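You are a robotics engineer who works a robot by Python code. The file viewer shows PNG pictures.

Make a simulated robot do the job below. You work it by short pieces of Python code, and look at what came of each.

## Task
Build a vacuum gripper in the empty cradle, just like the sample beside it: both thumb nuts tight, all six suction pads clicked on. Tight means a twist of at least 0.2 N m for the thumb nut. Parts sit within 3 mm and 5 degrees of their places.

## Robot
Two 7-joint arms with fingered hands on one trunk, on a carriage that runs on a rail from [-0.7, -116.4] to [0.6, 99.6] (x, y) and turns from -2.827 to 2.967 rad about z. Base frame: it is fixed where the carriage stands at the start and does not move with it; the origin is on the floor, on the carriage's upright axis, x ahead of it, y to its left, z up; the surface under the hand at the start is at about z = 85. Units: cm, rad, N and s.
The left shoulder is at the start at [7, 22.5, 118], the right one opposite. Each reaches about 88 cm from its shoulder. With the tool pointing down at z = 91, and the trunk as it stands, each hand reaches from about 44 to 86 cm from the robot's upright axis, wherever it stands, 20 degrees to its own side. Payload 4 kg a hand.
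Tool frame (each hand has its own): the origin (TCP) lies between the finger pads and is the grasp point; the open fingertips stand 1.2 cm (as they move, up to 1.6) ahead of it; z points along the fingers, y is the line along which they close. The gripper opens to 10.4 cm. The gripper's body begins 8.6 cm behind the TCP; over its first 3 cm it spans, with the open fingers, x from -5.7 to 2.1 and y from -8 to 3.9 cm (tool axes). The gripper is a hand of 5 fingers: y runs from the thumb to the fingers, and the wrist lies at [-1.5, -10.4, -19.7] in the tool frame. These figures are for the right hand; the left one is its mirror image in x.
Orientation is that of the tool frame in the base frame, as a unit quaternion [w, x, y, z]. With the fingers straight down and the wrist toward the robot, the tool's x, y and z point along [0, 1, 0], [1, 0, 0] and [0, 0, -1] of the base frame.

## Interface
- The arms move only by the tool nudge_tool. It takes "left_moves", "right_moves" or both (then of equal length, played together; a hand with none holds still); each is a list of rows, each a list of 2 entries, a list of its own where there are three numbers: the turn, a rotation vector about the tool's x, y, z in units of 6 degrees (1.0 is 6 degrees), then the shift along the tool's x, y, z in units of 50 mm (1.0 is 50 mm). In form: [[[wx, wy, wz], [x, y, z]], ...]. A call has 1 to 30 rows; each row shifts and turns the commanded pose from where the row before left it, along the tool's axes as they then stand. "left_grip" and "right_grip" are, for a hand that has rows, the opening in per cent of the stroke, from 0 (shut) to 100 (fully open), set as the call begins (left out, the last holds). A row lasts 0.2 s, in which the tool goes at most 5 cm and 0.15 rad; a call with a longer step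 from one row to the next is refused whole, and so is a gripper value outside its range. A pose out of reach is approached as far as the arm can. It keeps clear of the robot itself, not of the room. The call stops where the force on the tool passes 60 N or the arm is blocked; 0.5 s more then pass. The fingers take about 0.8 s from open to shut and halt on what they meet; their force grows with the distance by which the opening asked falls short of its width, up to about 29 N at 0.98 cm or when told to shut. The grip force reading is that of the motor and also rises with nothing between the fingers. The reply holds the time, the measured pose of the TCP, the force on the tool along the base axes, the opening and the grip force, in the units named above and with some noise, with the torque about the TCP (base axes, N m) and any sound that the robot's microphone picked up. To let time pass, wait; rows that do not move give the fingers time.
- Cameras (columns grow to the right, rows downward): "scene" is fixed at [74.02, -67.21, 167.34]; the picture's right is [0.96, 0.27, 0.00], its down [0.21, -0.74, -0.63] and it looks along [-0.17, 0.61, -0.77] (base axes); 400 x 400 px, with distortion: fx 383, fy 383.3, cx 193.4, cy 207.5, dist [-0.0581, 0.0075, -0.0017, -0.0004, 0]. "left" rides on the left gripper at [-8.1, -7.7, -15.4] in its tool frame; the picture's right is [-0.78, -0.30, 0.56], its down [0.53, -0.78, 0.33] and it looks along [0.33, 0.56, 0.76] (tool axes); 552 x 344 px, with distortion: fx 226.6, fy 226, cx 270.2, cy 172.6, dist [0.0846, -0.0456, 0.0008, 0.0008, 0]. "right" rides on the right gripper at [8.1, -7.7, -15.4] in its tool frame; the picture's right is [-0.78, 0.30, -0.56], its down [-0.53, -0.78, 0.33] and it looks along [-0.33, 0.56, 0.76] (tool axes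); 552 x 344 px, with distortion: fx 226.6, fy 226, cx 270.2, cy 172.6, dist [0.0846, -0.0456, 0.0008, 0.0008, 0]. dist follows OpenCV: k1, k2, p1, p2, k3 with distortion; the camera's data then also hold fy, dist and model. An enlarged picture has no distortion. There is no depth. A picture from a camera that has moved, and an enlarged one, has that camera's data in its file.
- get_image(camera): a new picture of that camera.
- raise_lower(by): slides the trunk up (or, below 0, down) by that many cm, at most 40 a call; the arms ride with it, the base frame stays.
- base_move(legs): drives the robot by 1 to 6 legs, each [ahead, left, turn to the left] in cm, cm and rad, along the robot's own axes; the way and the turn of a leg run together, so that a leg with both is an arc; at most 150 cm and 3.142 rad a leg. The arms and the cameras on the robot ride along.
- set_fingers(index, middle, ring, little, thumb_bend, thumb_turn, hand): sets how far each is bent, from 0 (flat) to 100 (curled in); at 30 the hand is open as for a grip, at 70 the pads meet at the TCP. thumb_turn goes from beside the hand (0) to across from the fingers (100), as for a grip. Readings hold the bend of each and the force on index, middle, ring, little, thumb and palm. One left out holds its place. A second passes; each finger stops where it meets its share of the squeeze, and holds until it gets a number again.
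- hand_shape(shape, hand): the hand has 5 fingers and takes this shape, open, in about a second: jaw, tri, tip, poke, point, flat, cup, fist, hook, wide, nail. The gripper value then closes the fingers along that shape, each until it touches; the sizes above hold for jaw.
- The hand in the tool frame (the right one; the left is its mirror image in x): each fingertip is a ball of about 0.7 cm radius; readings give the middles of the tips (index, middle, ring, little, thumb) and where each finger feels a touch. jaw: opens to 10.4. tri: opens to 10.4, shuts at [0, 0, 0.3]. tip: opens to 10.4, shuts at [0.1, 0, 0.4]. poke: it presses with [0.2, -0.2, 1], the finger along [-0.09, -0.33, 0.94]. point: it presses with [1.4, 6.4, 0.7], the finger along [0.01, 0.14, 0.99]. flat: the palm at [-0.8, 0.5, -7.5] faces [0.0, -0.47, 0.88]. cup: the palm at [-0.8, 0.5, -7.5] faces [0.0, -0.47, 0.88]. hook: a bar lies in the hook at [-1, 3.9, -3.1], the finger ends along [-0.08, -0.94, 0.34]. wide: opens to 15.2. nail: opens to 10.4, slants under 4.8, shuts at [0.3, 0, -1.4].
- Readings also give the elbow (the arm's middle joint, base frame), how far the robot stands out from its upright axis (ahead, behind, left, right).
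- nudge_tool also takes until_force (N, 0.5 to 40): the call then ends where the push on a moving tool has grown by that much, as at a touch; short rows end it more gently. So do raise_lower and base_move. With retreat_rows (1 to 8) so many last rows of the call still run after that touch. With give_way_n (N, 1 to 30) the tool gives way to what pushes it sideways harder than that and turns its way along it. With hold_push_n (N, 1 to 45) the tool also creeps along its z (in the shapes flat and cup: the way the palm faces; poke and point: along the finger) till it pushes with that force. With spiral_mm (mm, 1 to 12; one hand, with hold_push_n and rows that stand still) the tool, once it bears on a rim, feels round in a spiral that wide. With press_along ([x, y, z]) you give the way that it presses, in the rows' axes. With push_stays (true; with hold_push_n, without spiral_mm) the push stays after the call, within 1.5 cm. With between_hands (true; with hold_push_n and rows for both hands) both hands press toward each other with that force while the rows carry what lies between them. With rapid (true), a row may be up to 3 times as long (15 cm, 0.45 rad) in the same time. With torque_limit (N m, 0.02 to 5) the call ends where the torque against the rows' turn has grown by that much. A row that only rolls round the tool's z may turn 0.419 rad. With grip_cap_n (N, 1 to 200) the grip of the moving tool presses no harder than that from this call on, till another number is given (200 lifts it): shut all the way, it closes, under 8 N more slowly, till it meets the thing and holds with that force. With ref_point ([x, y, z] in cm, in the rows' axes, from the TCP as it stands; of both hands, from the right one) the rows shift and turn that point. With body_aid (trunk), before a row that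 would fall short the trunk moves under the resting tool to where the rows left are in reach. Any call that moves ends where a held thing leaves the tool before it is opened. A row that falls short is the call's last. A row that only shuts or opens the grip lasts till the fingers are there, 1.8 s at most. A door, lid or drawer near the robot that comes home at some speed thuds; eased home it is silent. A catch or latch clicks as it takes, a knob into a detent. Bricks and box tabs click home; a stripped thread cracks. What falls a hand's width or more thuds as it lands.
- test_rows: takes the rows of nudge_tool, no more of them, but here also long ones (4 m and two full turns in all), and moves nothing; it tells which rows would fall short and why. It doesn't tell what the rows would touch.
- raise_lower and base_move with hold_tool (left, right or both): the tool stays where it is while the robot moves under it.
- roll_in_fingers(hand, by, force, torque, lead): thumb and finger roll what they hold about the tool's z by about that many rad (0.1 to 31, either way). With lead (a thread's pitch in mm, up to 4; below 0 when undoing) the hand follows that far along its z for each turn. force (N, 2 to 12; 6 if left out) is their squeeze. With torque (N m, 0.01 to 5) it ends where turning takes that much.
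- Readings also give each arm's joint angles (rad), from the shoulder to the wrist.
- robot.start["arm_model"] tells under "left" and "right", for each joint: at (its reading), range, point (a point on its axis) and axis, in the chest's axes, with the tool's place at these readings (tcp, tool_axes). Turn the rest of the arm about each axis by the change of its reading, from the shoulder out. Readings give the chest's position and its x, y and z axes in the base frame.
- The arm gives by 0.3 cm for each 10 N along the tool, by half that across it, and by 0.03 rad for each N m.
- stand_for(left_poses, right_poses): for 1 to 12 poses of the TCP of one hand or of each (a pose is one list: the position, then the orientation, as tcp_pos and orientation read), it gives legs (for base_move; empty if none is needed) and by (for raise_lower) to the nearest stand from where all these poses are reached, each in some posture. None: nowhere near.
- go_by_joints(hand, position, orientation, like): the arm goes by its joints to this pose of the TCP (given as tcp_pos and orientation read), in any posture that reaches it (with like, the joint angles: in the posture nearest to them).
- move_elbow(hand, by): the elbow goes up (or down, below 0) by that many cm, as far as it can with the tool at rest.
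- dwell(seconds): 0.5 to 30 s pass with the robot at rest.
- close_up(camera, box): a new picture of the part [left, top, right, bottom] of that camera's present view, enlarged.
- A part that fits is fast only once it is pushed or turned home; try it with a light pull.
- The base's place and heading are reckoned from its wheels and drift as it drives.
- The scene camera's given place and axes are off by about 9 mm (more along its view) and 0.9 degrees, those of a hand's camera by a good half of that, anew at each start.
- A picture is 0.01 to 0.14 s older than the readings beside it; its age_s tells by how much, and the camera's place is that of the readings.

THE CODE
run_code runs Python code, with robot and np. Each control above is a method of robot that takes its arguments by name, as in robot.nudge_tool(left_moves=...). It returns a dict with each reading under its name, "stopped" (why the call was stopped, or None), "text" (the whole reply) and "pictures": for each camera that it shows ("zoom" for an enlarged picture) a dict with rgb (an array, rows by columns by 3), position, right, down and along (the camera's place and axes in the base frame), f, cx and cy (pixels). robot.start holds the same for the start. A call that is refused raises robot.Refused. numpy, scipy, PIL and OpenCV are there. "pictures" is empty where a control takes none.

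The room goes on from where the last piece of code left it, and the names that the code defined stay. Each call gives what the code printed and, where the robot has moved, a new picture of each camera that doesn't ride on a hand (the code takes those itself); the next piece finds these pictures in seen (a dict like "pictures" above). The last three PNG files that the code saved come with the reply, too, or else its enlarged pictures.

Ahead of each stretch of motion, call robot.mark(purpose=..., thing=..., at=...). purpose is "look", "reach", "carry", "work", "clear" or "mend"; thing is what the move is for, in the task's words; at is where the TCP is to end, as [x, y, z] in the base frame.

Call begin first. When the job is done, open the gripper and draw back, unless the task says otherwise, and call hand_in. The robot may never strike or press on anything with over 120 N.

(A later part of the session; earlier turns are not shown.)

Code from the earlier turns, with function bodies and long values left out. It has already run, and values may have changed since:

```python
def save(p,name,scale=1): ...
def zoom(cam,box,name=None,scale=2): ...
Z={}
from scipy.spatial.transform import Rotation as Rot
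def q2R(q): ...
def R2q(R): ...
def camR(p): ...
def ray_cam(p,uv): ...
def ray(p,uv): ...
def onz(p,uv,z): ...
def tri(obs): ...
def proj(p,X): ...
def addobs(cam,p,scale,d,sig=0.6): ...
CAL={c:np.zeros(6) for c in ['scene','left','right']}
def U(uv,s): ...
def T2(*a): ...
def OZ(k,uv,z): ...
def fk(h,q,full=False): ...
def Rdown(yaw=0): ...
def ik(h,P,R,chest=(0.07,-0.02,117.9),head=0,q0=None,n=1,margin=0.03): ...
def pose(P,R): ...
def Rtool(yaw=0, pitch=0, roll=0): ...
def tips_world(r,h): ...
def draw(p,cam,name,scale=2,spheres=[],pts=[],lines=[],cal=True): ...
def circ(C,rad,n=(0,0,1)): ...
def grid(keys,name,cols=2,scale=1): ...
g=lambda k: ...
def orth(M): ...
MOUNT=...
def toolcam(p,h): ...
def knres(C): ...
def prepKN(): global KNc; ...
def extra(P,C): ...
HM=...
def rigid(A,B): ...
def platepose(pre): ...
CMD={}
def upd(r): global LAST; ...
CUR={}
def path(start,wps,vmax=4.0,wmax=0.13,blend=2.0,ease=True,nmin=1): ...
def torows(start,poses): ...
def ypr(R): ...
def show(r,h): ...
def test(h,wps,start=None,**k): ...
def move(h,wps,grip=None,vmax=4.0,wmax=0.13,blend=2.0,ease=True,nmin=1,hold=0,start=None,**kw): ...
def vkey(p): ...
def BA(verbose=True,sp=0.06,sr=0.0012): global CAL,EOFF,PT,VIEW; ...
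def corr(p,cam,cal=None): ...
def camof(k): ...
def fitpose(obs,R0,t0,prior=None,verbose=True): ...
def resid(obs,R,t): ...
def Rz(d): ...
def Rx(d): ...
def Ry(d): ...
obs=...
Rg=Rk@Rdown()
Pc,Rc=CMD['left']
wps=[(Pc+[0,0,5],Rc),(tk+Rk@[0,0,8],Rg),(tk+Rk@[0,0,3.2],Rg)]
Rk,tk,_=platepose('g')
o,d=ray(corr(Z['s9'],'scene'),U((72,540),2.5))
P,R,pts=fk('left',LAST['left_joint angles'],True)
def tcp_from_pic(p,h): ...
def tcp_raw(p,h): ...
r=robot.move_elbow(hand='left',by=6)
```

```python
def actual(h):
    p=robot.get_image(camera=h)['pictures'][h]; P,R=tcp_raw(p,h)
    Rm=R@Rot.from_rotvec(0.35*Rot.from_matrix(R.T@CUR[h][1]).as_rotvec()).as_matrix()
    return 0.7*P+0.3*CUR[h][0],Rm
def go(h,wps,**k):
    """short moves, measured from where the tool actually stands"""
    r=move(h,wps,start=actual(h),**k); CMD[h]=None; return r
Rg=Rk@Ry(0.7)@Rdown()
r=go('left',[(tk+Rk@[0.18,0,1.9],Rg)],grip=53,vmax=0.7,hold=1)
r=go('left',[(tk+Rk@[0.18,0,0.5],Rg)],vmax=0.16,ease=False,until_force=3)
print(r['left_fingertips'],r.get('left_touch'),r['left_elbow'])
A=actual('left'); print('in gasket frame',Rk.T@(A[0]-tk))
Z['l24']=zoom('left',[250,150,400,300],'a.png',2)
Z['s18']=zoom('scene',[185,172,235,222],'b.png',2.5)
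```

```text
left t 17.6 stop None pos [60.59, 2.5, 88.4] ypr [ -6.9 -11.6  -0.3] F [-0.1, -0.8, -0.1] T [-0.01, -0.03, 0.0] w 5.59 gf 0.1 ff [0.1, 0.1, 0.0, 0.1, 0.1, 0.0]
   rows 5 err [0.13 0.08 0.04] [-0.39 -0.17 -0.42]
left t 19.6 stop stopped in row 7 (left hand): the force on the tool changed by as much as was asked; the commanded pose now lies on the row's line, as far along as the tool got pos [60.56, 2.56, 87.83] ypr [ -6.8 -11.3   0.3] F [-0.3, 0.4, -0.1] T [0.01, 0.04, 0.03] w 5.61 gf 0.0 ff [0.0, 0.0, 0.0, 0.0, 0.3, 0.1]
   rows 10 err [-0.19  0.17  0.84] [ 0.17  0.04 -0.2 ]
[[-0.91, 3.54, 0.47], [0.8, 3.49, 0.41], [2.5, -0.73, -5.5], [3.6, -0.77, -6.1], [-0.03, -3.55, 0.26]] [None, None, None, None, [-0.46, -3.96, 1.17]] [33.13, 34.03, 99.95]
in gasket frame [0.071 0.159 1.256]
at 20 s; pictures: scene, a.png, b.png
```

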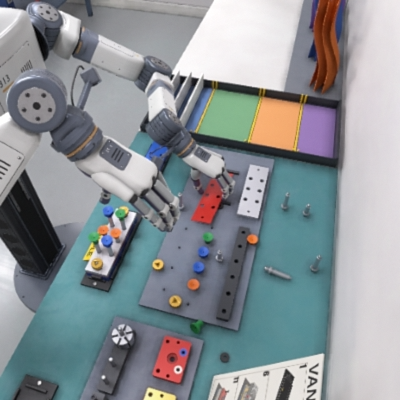

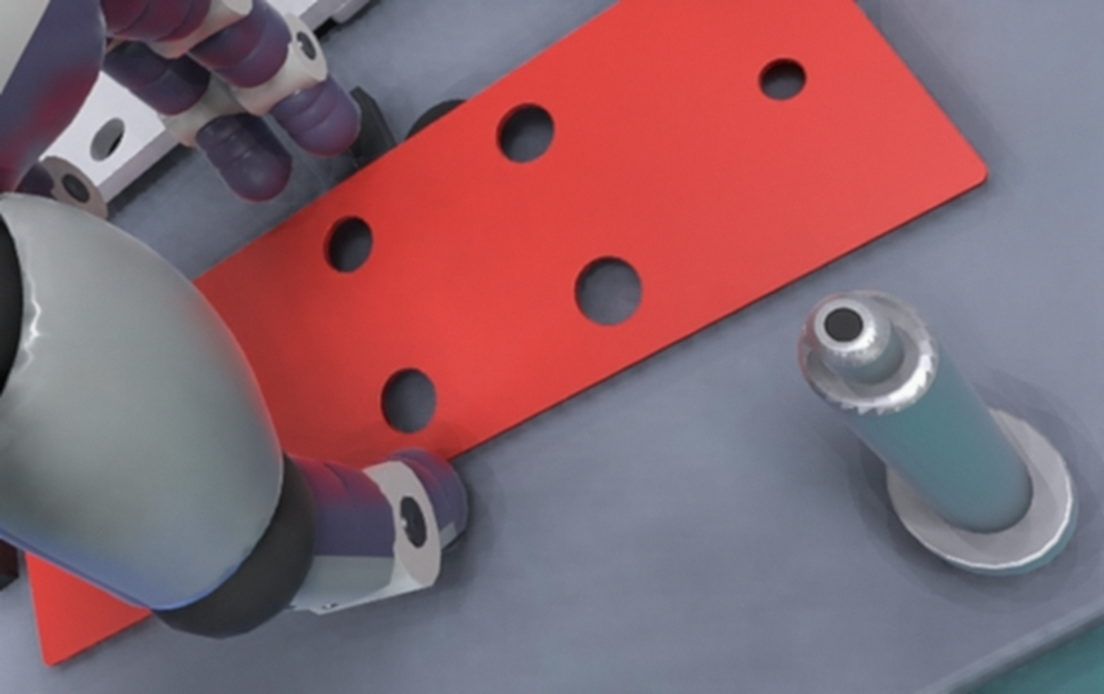

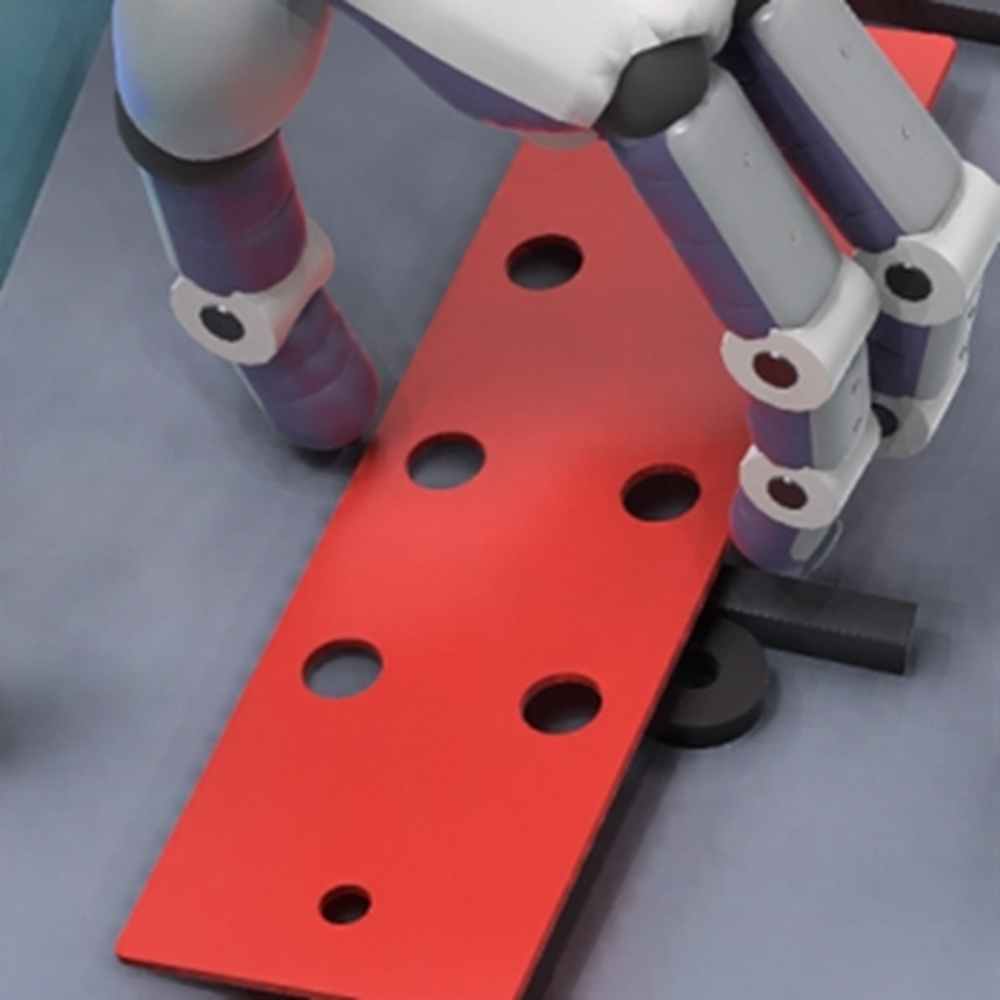

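```python
Z0=[[0,0,0],[0,0,0]]
def still(h,n=1,grip=None,**kw):
    a={h+'_moves':[Z0]*n}
    if grip is not None: a[h+'_grip']=grip
    r=robot.nudge_tool(**a,**kw); upd(r); show(r,h); print('   tips',r[h+'_fingertips'],'touch',r.get(h+'_touch'),'mean',r.get(h+'_mean force'))
    if kw.get('hold_push_n') or r['stopped']: CMD[h]=None
    return r
r=still('left',6,grip=45,grip_cap_n=5,hold_push_n=3)
A=actual('left'); print('in gasket frame',Rk.T@(A[0]-tk))
Z['s18']=zoom('scene',[185,172,235,222],'a.png',2.5)
```

```text
left t 21.8 stop None pos [60.64, 2.52, 87.66] ypr [ -6.8 -11.4   0.2] F [0.6, 0.3, 3.4] T [0.0, 0.12, -0.02] w 4.66 gf 0.1 ff [0.1, 0.0, 0.1, 0.1, 3.2, 0.0]
   tips [[-0.84, 3.12, 0.42], [0.8, 2.93, 0.39], [2.44, -0.69, -5.66], [3.6, -0.78, -6.24], [-0.07, -3.12, 0.32]] touch [None, None, None, None, [-0.26, -3.34, 1.26]] mean [-0.07, 0.1, 2.53]
in gasket frame [0.184 0.113 1.238]
at 22 s; pictures: scene, a.png
```

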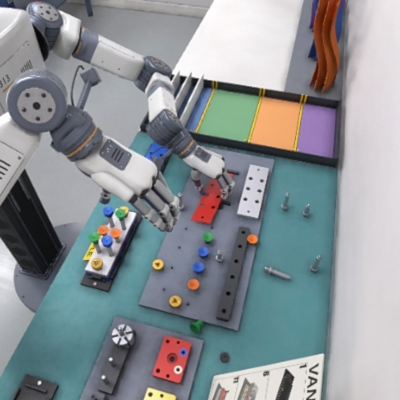

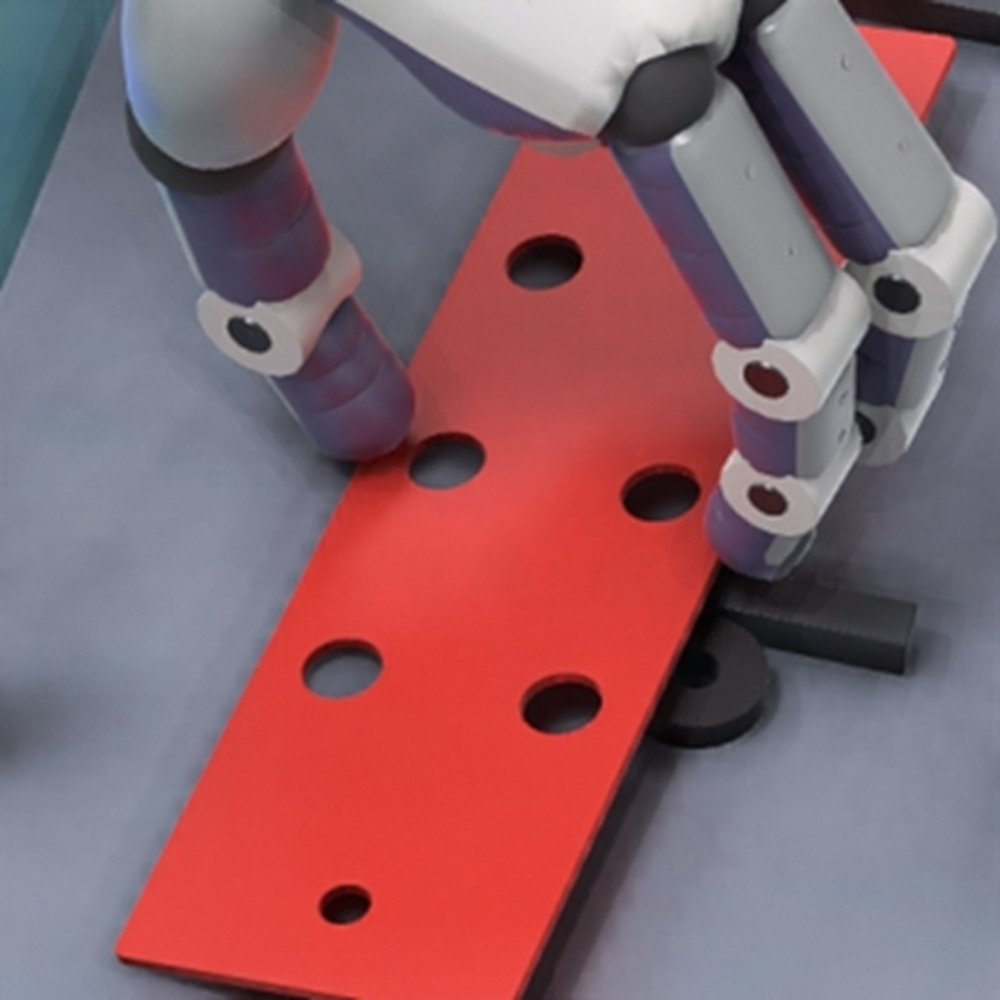

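```python
r=robot.nudge_tool(left_moves=[[[0.14,0,0],[0,0,0]]]*2,ref_point=[-0.26,-3.34,1.26],hold_push_n=3); upd(r); show(r,'left'); print(r.get('left_touch'))
r=still('left',5,grip=0,grip_cap_n=5,hold_push_n=3)
Z['s18']=zoom('scene',[185,172,235,222],'a.png',2.5)
Z['l24']=zoom('left',[250,150,400,300],'b.png',2)
```

```text
left t 22.6 stop None pos [60.73, 2.51, 87.6] ypr [-6.8 -9.3  0.2] F [1.4, 1.3, 2.9] T [0.04, 0.08, 0.02] w 4.73 gf 0.1 ff [0.1, 0.0, 0.0, 0.1, 2.8, 0.0]
[None, None, None, None, [-0.27, -3.45, 1.11]]
left t 24.1 stop None pos [60.62, 2.46, 87.72] ypr [-6.8 -9.3  0.1] F [-1.4, 0.2, 2.5] T [-0.01, -0.02, -0.04] w 3.92 gf 5.2 ff [2.5, 2.1, 0.0, 0.1, 4.7, 0.0]
   tips [[-0.8, 2.43, 0.3], [0.75, 2.7, 0.41], [2.5, -0.65, -6.31], [3.58, -0.7, -6.69], [0.01, -2.9, 0.34]] touch [[-0.89, 2.46, 0.94], [0.42, 2.56, 1.05], None, None, [0.4, -3.07, 1.09]] mean [-1.63, 0.3, 3.42]
at 24 s; pictures: scene, a.png, b.png
```

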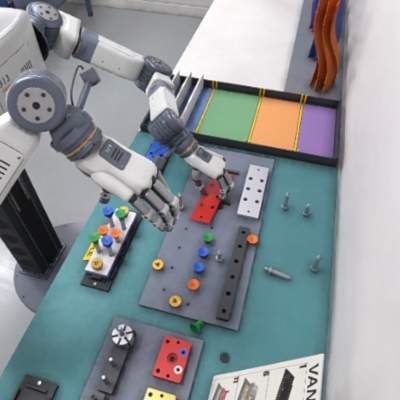

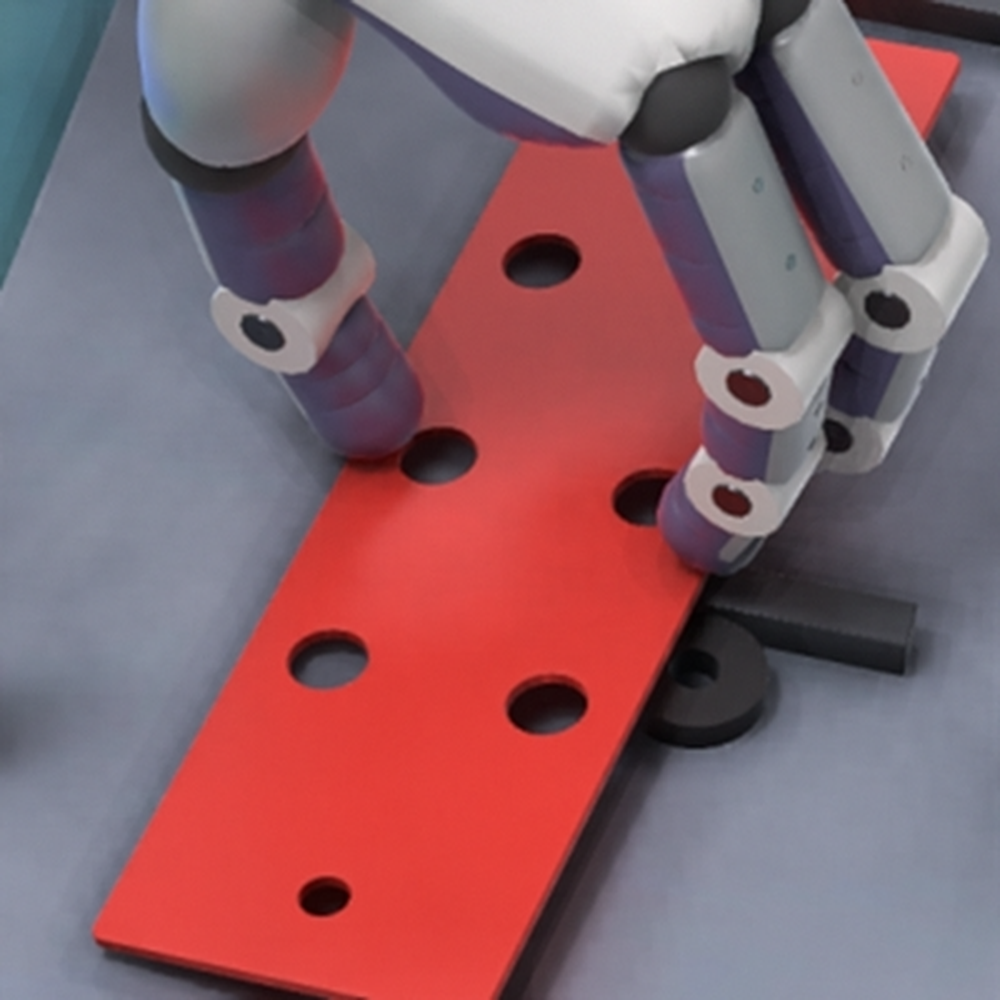

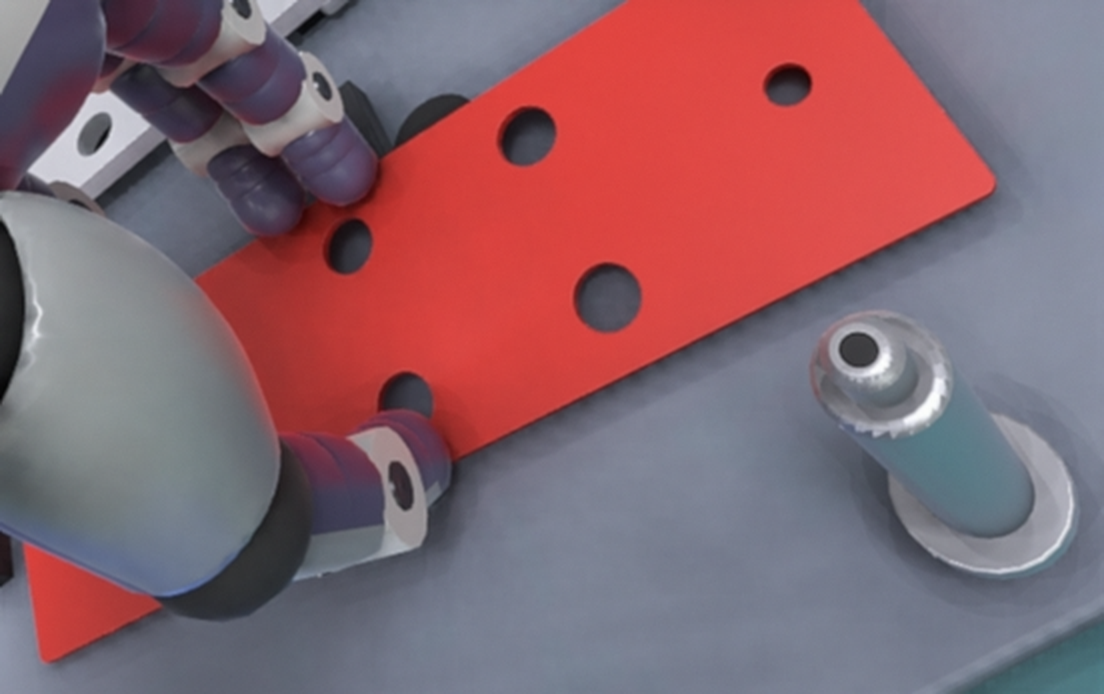

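```python
robot.mark(purpose="carry",thing="red gasket onto the base's studs",at=[40.7,9.4,88.4])
A=actual('left')
r=move('left',[(A[0]+[-0.2,0,3.0],A[1])],start=A,vmax=0.9); CMD['left']=None
print(r['left_fingertips'],r.get('left_touch'))
Z['l25']=zoom('left',[180,140,420,320],'a.png',2)
Z['s19']=zoom('scene',[180,160,245,225],'b.png',2.5)
```

```text
left t 25.5 stop None pos [60.55, 2.52, 90.46] ypr [-6.8 -9.4  0.2] F [0.2, -0.2, -0.2] T [0.01, 0.04, 0.02] w 3.87 gf 5.0 ff [0.9, 3.0, 0.1, 0.0, 3.8, 0.0]
   rows 5 err [ 0.18  0.02 -0.18] [0.02 0.02 0.02]
[[-0.78, 2.45, 0.42], [0.75, 2.7, 0.41], [2.5, -0.55, -6.43], [3.69, -0.58, -6.91], [0.01, -2.9, 0.34]] [[-1.23, 2.55, 1.18], [0.5, 2.44, 1.06], None, None, [0.45, -3.02, 1.1]]
at 25 s; pictures: scene, a.png, b.png
```

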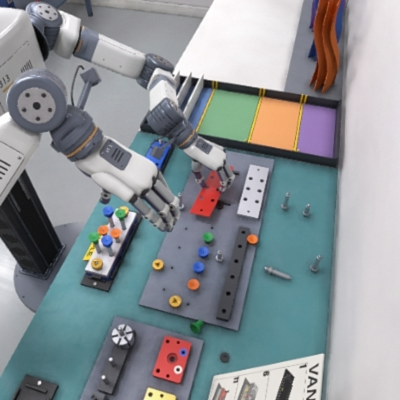

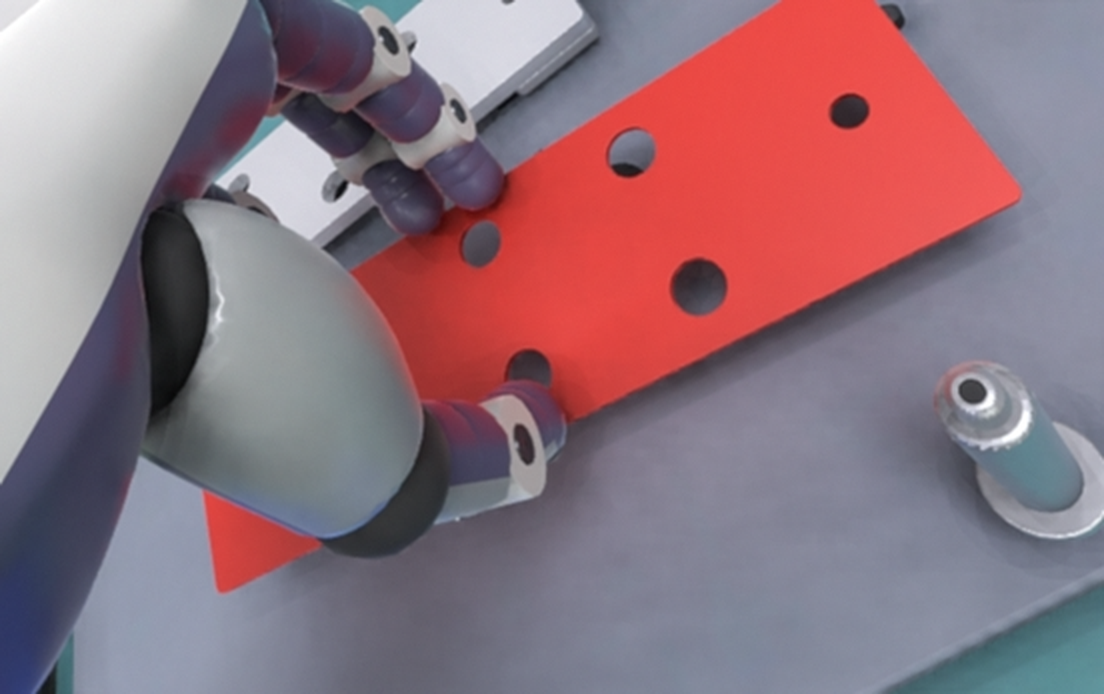

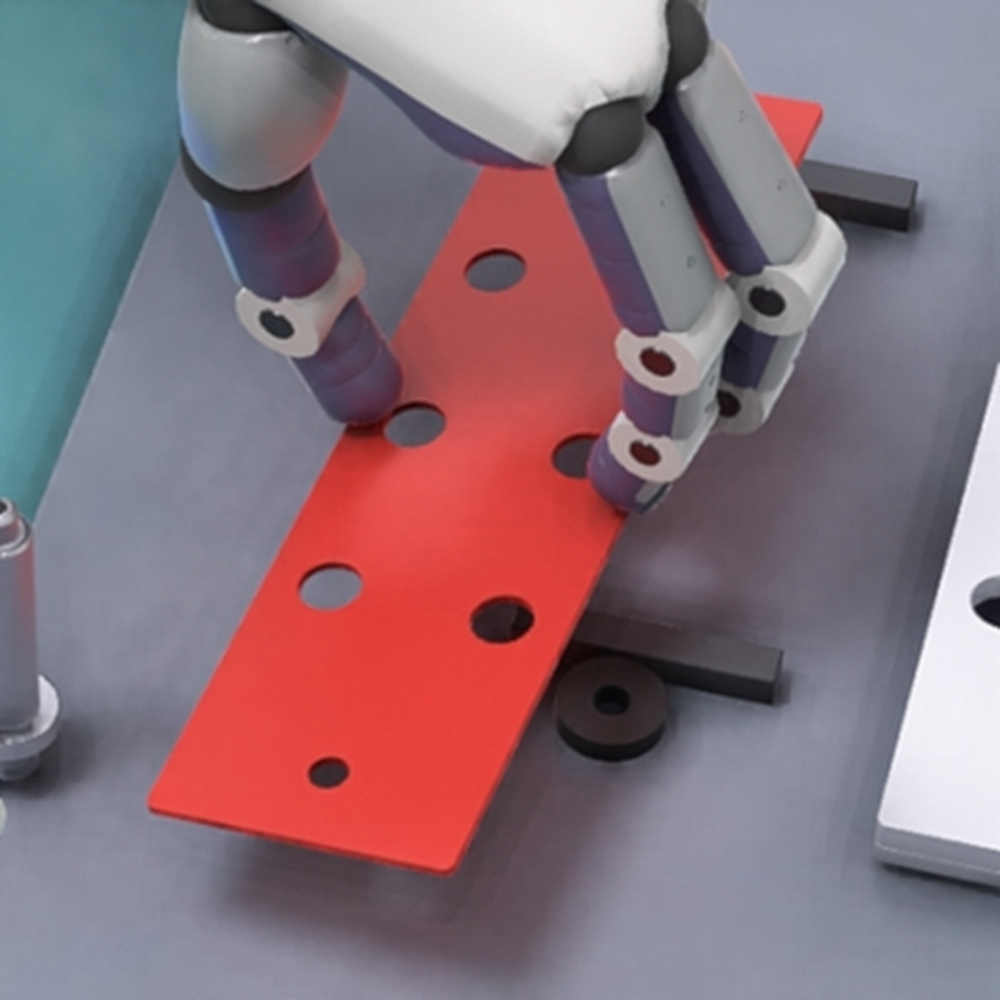

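```python
obs=[('l25',(481,243),HM['2f']),('l25',(631,152),HM['3f']),('l25',(698,286),HM['3n']),('l25',(849,110),HM['B']),('l25',(1026,197),(-2.8,-9.5,0)),('l25',(219,595),(-2.8,9.5,0)),
 ('s19',(495,269),HM['1n']),('s19',(414,424),HM['2n']),('s19',(331,585),HM['3n']),('s19',(502,619),HM['3f']),('s19',(329,772),HM['B']),('s19',(824,102),(2.8,9.5,0))]
R1,t1=fitpose(obs,Rk,tk+[0,0,3]); resid(obs,R1,t1)
def picpose(k): return tcp_raw(Z[k],camof(k))
def intool(R,t,A): return A[1].T@R, A[1].T@(t-A[0])
def toolfor(G,R,t):
    Rt=R@G[0].T; return t-Rt@G[1],Rt
A=picpose('l25'); G=intool(R1,t1,A); print(G)
BASE=(Rz(-0.5),np.array([40.66,9.38,87.16]))
Pt,Rt=toolfor(G,BASE[0],BASE[1]+[0,0,4.2]); print(Pt,ypr(Rt))
Rm=A[1]@Rot.from_rotvec(0.4*Rot.from_matrix(A[1].T@Rt).as_rotvec()).as_matrix()
wps=[(np.array([59.5,8.5,94.3]),Rm),(Pt+[3,0,1.6],Rt),(Pt,Rt)]
print(test('left',wps))
r=go('left',wps,vmax=2.6,blend=3,hold=1); print(r['left_elbow'],r.get('left_touch'))
Z['l26']=zoom('left',[250,130,440,270],'a.png',2)
Z['l27']=zoom('left',[160,220,300,320],'b.png',2)
Z['s20']=zoom('scene',[130,125,190,185],'c.png',2.5)
```

```text
t [60.462  2.642 89.188] ypr [-7.366 -9.255  1.189] res px 1.54 sd [0.12 0.39 0.08] [0.008 0.01  0.015]
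l25 (481, 243) [ 3.  -0.4]
l25 (631, 152) [2.6 1.2]
l25 (698, 286) [ 2.4 -1.1]
l25 (849, 110) [-0.   2.6]
l25 (1026, 197) [-1.9 -1.5]
l25 (219, 595) [ 3.1 -2.8]
s19 (495, 269) [-0.7 -2.7]
s19 (414, 424) [ 0.4 -2.6]
s19 (331, 585) [-0.1 -1.6]
s19 (502, 619) [ 0.9 -1.4]
s19 (329, 772) [ 1.6 -0.8]
s19 (824, 102) [-0.6 -2.4]
(array([[-0.01 ,  1.   , -0.015],
       [ 1.   ,  0.01 ,  0.001],
       [ 0.001, -0.015, -1.   ]]), array([-0.006, -0.097,  1.419]))
[40.756  9.407 92.779] [ 0.069 -0.045 -0.844]
every row is in reach
left fingertips at the last pose, as now bent (base frame): [[43.2, 8.5, 92.4], [43.4, 10.1, 92.4], [40.0, 11.9, 99.1], [40.0, 13.1, 99.6], [37.8, 9.3, 92.5]]
left t 28.4 stop None pos [40.72, 9.2, 92.73] ypr [ 0.3 -0.3 -0.6] F [0.2, 0.1, 0.5] T [0.04, 0.01, 0.0] w 3.87 gf 5.0 ff [1.0, 2.7, 0.0, 0.0, 3.7, 0.1]
   rows 14 err [-0.04 -0.21 -0.05] [ 0.2  -0.28  0.26]
[29.31, 40.5, 99.75] [[-1.23, 2.58, 1.15], [0.42, 2.53, 1.09], None, None, [0.47, -3.01, 1.07]]
at 28 s; pictures: scene, a.png, b.png, c.png
```

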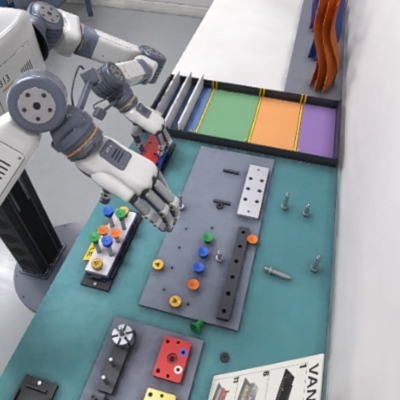

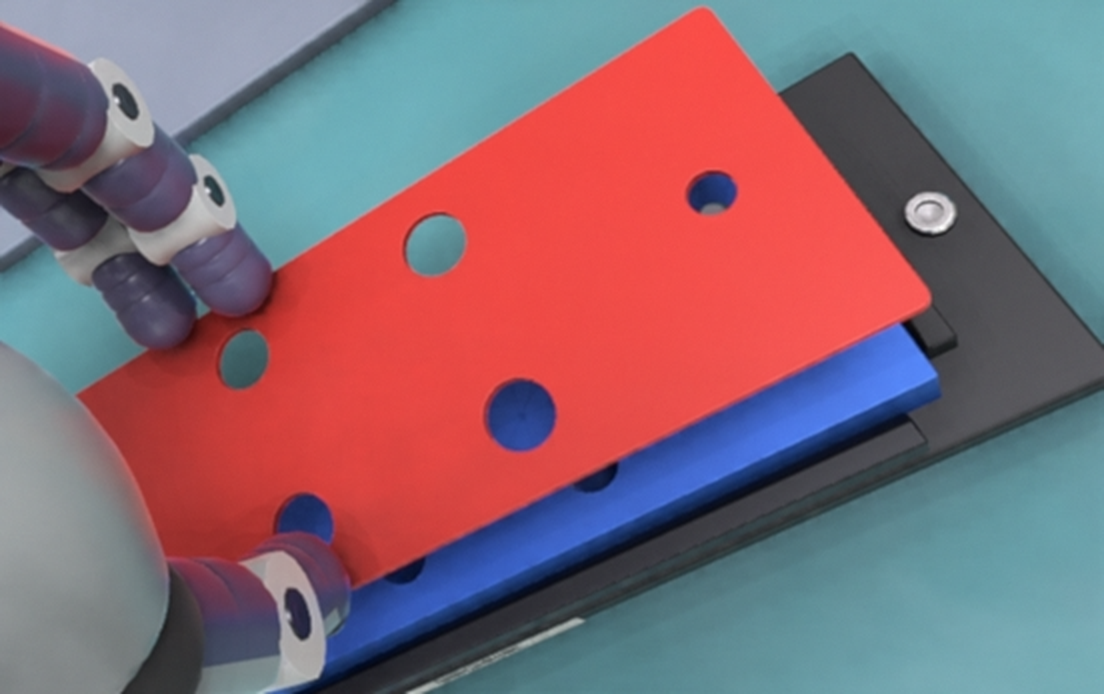

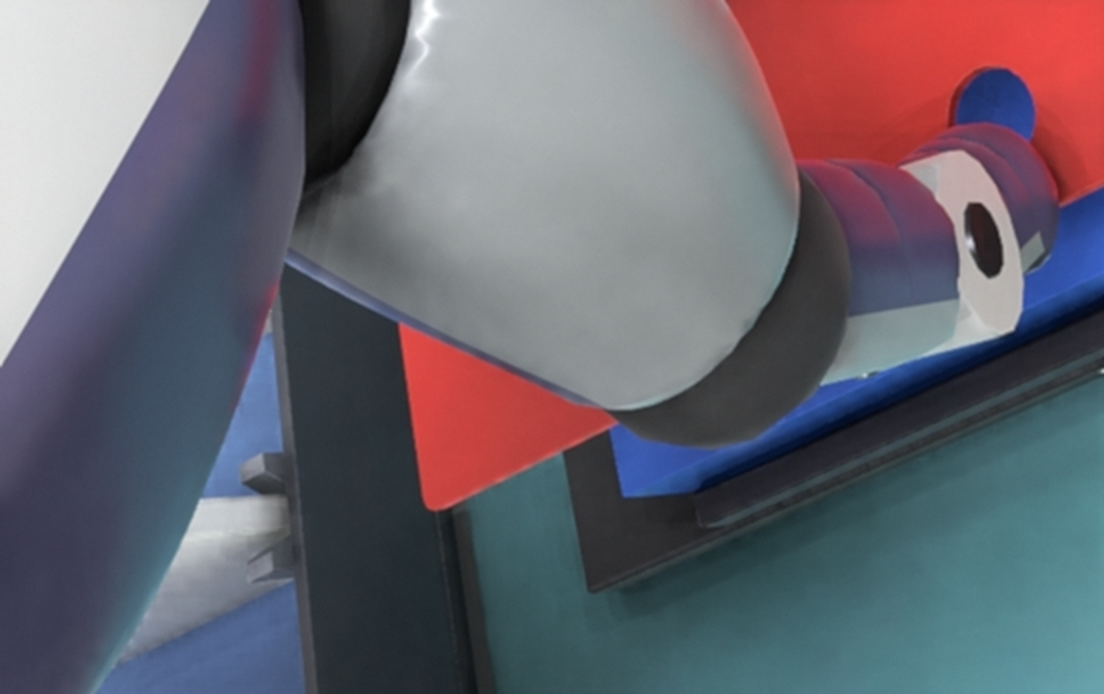

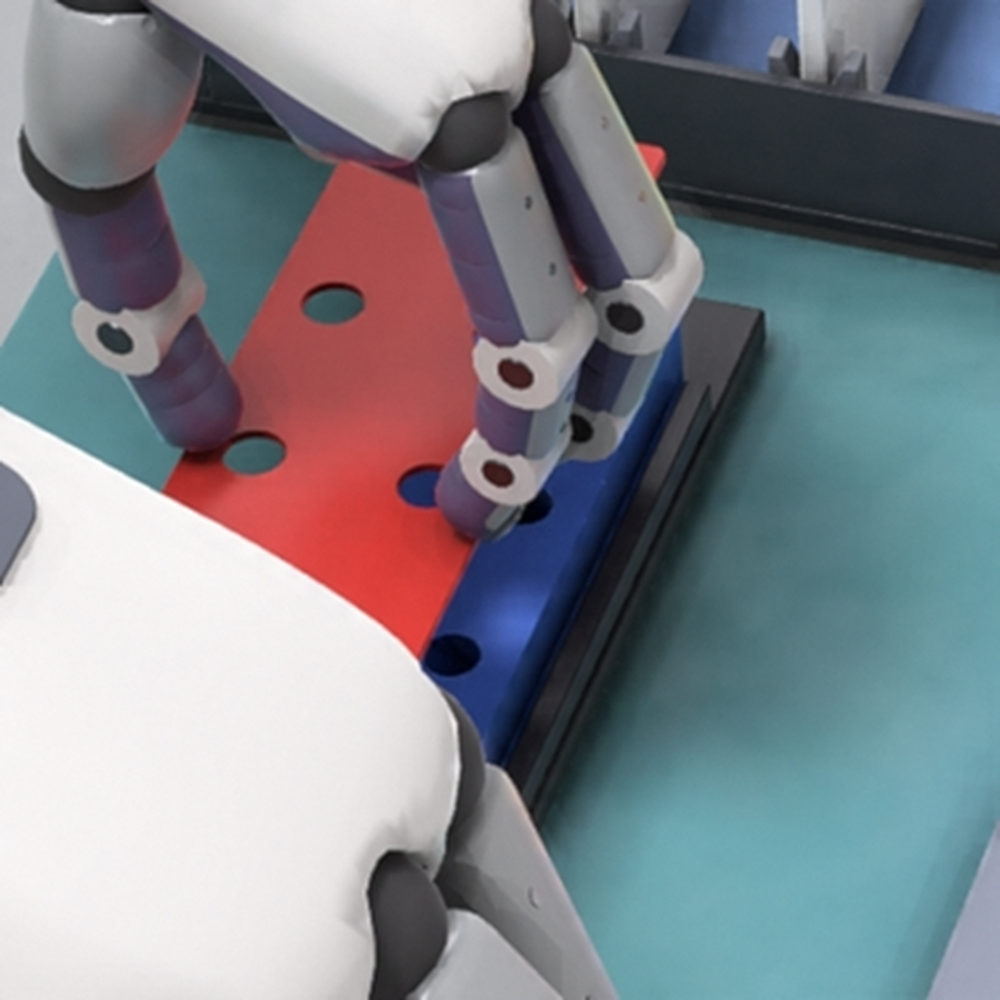

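```python
obs=[('l26',(244,359),HM['2f']),('l26',(435,244),HM['3f']),('l26',(520,414),HM['3n']),('l26',(711,192),HM['B']),('l26',(936,301),(-2.8,-9.5,0)),('l26',(706,2),(2.8,-9.5,0)),('l27',(426,516),(-2.8,9.5,0))]
R1,t1=fitpose(obs,np.eye(3),np.array([40.6,9.4,91.4]),prior=[.02,.01,1,1,1,1]); resid(obs,R1,t1)
print('in tool',intool(R1,t1,picpose('l26'))[1], picpose('l26')[0])
obb=[('l26',(937,373),(-2.8,-9.5,0)),('l26',(942,396),(-2.8,-9.5,-1.6)),('l27',(622,497),(-2.8,9.5,0))]
R2,t2=fitpose(obb,BASE[0],BASE[1],prior=[.002,.002,1,1,1,.1]); resid(obb,R2,t2)
print('cradle',OZ('l26',(851,52),85.55),OZ('l27',(589,592),85.55))
R3,t3=fitpose([('s20',(333,303),HM['1n']),('s20',(254,453),HM['2n']),('s20',(667,148),(2.8,9.5,0))],R1,t1,prior=[.002,.002,1,1,1,.02])
print(OZ('s20',(452,655),87.16), BASE[0]@[1.6,0,0]+BASE[1])
draw(Z['l26'],'left','a.png',lines=[circ(R2@[0,-8,3.2]+t2,0.2),circ(R2@[-1.6,-4,0]+t2,0.52),circ(R2@[-1.6,0,0]+t2,0.52)])
```

```text
t [40.493  9.409 91.519] ypr [-0.406 -0.192 -0.009] res px 0.65 sd [0.22 0.41 0.08] [0.012 0.007 0.023]
l26 (244, 359) [-0.9  0.2]
l26 (435, 244) [-0.3  0.6]
l26 (520, 414) [-0.1  0.1]
l26 (711, 192) [0.4 0.6]
l26 (936, 301) [ 1.1 -1.3]
l26 (706, 2) [-0.7  0.8]
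l27 (426, 516) [ 0.1 -0.6]
in tool [-0.018 -0.178  1.221] [40.665  9.442 92.74 ]
t [40.566  9.574 87.376] ypr [-0.38   0.024  0.035] res px 0.39 sd [0.11 0.11 0.07] [0.011 0.012 0.031]
l26 (937, 373) [-0.1  0.8]
l26 (942, 396) [-0.3 -0.5]
l27 (622, 497) [ 0.6 -0.1]
cradle [44.107 -2.327 85.55 ] [37.145 21.647 85.55 ]
t [40.717  9.087 91.519] ypr [-0.292 -0.194 -0.009] res px 0.13 sd [0.11 0.11 0.24] [0.026 0.032 0.02 ]
[42.231  9.442 87.16 ] [42.26   9.366 87.16 ]
at 28 s; pictures: a.png
```

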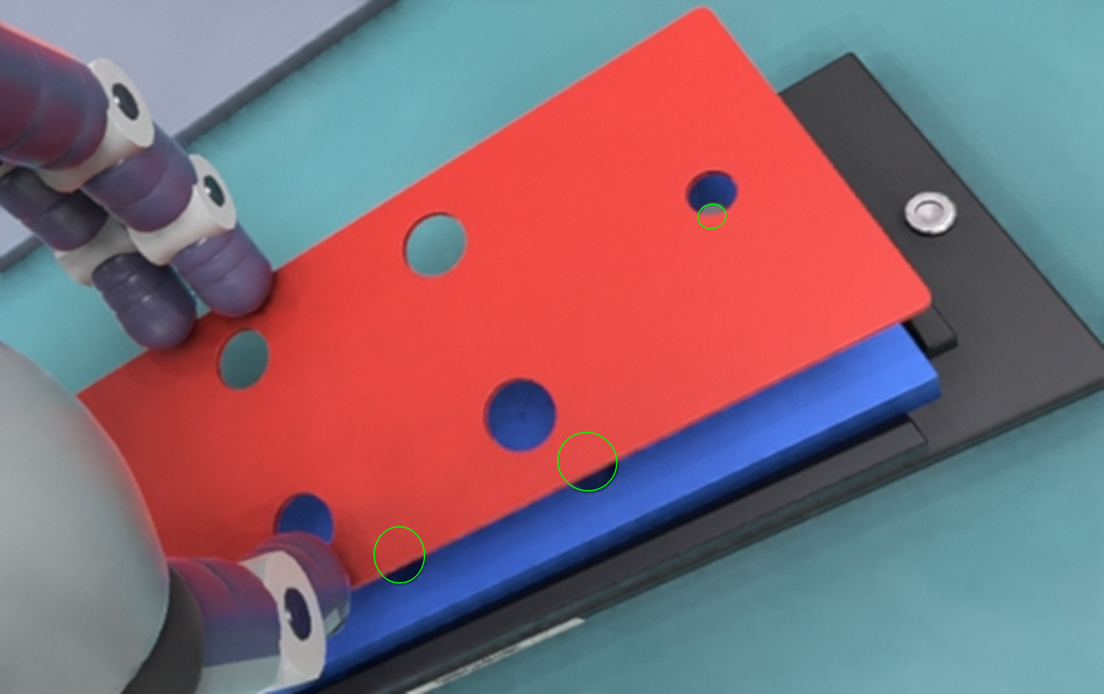

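```python
def rel(h,ds,dR=None,about=None,**k):
    """relative move in base axes; ds: list of cumulative shifts"""
    st=actual(h); P,R=st; wps=[]
    for d in ds:
        if dR is None: wps.append((P+np.array(d),R))
        else:
            c=P if about is None else np.array(about); wps.append((c+dR@(P-c)+np.array(d),dR@R))
    r=move(h,wps,start=st,**k); CMD[h]=None; return r
r=rel('left',[(0.06,0.16,-0.4),(0.06,0.16,-1.7)],vmax=0.35,ease=False,until_force=3)
print(r.get('left_touch'))
Z['l28']=zoom('left',[250,130,440,270],'a.png',2)
Z['l29']=zoom('left',[160,220,300,320],'b.png',2)
```

```text
left t 29.8 stop None pos [40.72, 9.31, 90.88] ypr [ 0.2 -0.2 -0.6] F [0.4, 0.9, -0.5] T [0.0, 0.01, -0.01] w 3.87 gf 4.9 ff [0.9, 2.6, 0.1, 0.0, 3.6, 0.0]
   rows 5 err [-0.02 -0.22 -0.16] [ 0.08  0.07 -0.05]
[[-1.15, 2.55, 1.24], [0.37, 2.52, 1.1], None, None, [0.55, -3.01, 1.09]]
at 30 s; pictures: scene, a.png, b.png
```

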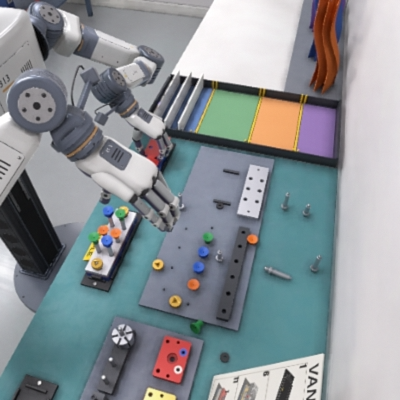

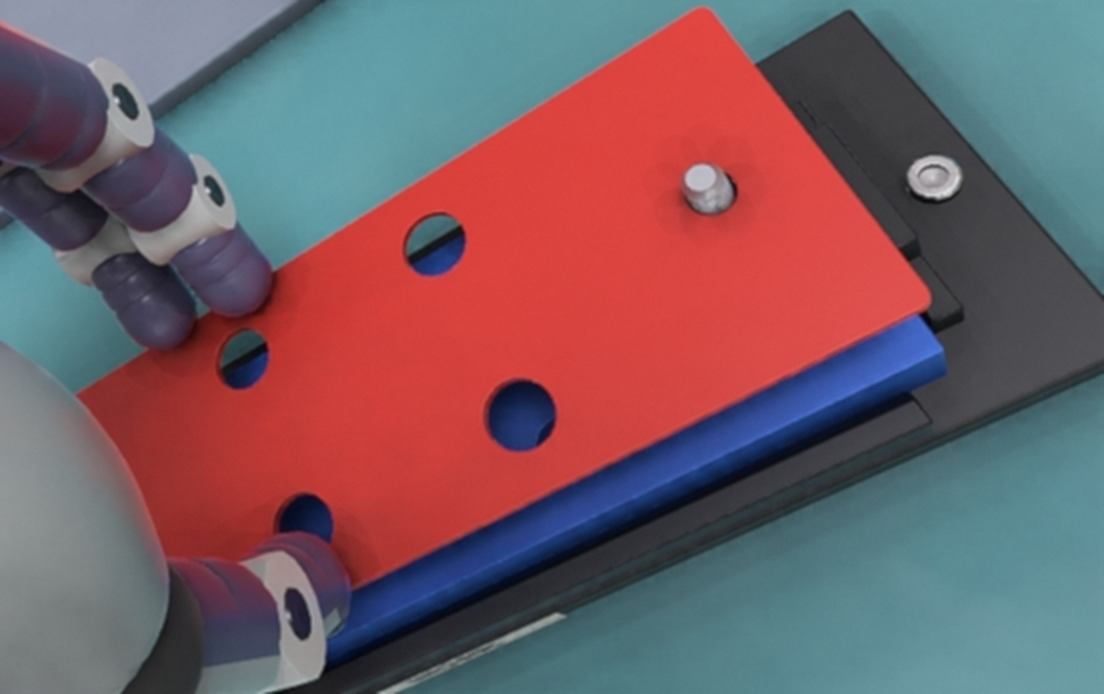

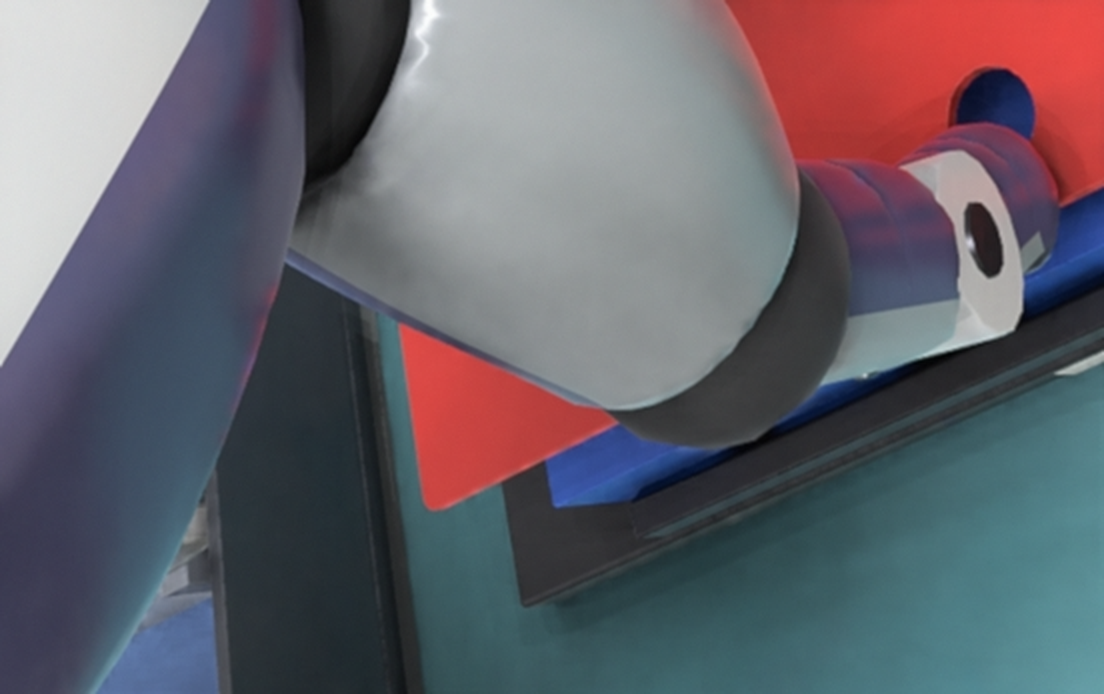

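```python
r=rel('left',[(0,0.03,-2.5)],vmax=0.35,ease=False,until_force=2.5)
print(r.get('left_touch'))
Z['l30']=zoom('left',[250,130,440,270],'a.png',2)
Ro=Rtool(-100,15); Po=np.array([50,31,96.5])
Pc,Rc=CUR['left']
wps=[(Pc+[0,0,6],Rc),(np.array([45,20,99]),Rtool(-45,7)),(Po,Ro)]
print(test('left',wps))
print(ik('left',Po,Ro,head=np.radians(25),q0=LAST['left_joint angles']))
```

```text
left t 32.3 stop stopped in row 8 (left hand): the force on the tool changed by as much as was asked; the commanded pose now lies on the row's line, as far along as the tool got pos [40.69, 9.41, 88.64] ypr [ 0.3 -0.2 -0.6] F [-0.5, 0.4, 0.0] T [-0.02, 0.02, -0.04] w 3.87 gf 4.7 ff [1.1, 2.6, 0.0, 0.1, 4.3, 0.0]
   rows 8 err [-0.05  0.1   0.27] [ 0.02 -0.07  0.08]
[[-1.24, 2.39, 1.16], [0.35, 2.45, 1.13], None, None, [0.52, -3.05, 1.07]]
every row is in reach
left fingertips at the last pose, as now bent (base frame): [[49.0, 28.7, 96.5], [50.5, 28.2, 96.6], [53.1, 32.8, 102.3], [54.3, 32.7, 102.8], [50.7, 33.7, 95.2]]
(np.float64(0.0004872578658159384), array([ 1.389,  0.343, -1.323,  0.862,  2.226, -1.679, -1.621]))
at 32 s; pictures: scene, a.png
```

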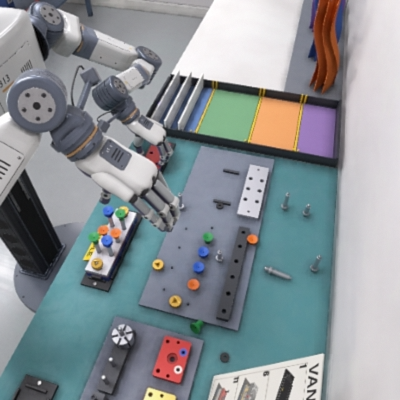

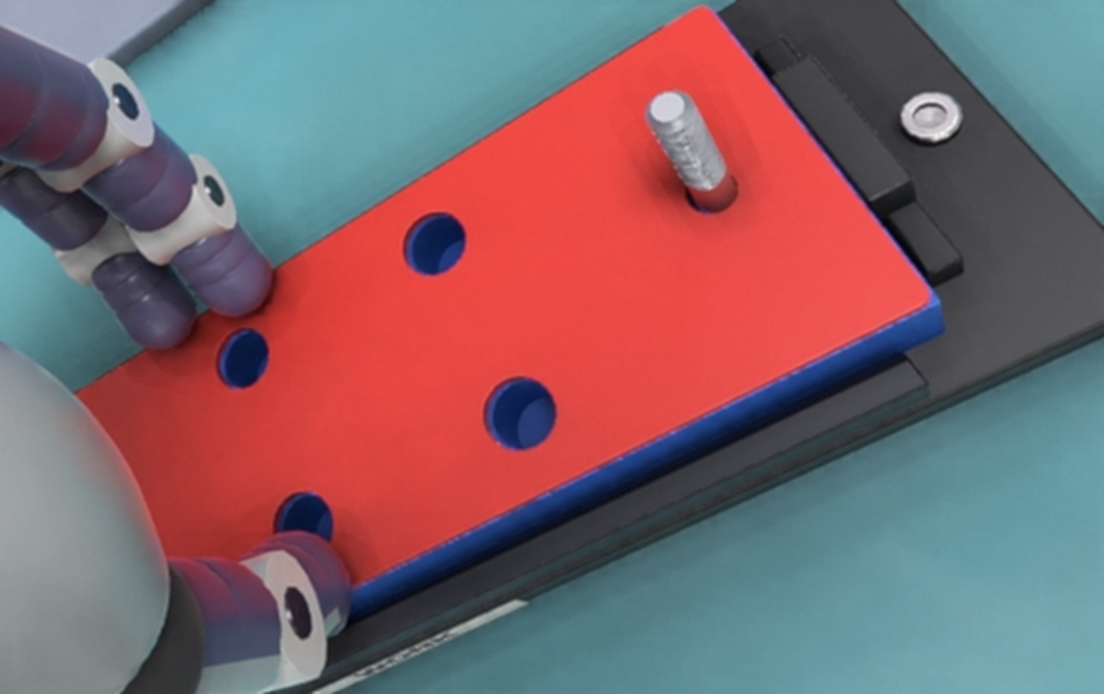

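```python
robot.mark(purpose="clear",thing="red gasket",at=[float(v) for v in Po])
r=still('left',2,grip=58)
r=go('left',wps,vmax=4,wmax=0.14,blend=3)
print(r['left_elbow'],r['left_joint angles'])
p=robot.get_image(camera='left')['pictures']['left']; save(p,'a.png',2); Z['l31']=p
def zoomat(cam,X,half,name=None,scale=None,key=None):
    p=robot.get_image(camera=cam)['pictures'][cam]; q=corr(p,cam); uv=proj(q,X)[0]; D=np.linalg.norm(np.array(X)-q['position']); h=half*p['f']/D
    H,W=p['rgb'].shape[:2]; hx=h*W/H if cam!='scene' else h
    hx=min(hx,W/2-1); h=min(h,H/2-1)
    u=np.clip(uv[0],hx,W-hx); v=np.clip(uv[1],h,H-h)
    z=zoom(cam,[u-hx,v-h,u+hx,v+h],name,scale or (2.5 if cam=='scene' else 2))
    if key: Z[key]=z
    return z
zoomat('left',BASE[1]+[0,0,1],7,'b.png',key='l32')
```

```text
left t 33.7 stop None pos [40.7, 9.41, 88.64] ypr [ 0.2 -0.2 -0.6] F [0.2, -0.1, 0.0] T [0.02, -0.02, -0.01] w 6.03 gf 0.0 ff [0.0, 0.0, 0.0, 0.0, 0.0, 0.0]
   tips [[-0.83, 3.67, 0.41], [0.9, 3.68, 0.43], [2.56, -0.71, -5.54], [3.57, -0.91, -6.17], [0.07, -3.93, 0.19]] touch None mean [0.0, 0.08, 0.01]
left t 37.6 stop None pos [50.05, 31.11, 96.27] ypr [-100.   -15.5   -0.3] F [0.0, 0.2, -0.3] T [-0.01, 0.03, 0.0] w 6.03 gf 0.0 ff [0.0, 0.0, 0.0, 0.0, 0.0, 0.0]
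   rows 17 err [ 0.05  0.11 -0.23] [-0.43  0.33 -0.11]
[23.04, 50.55, 107.27] [0.895, 1.011, -0.714, 1.403, 2.108, -1.66, -1.403]
at 38 s; pictures: scene, a.png, b.png
```

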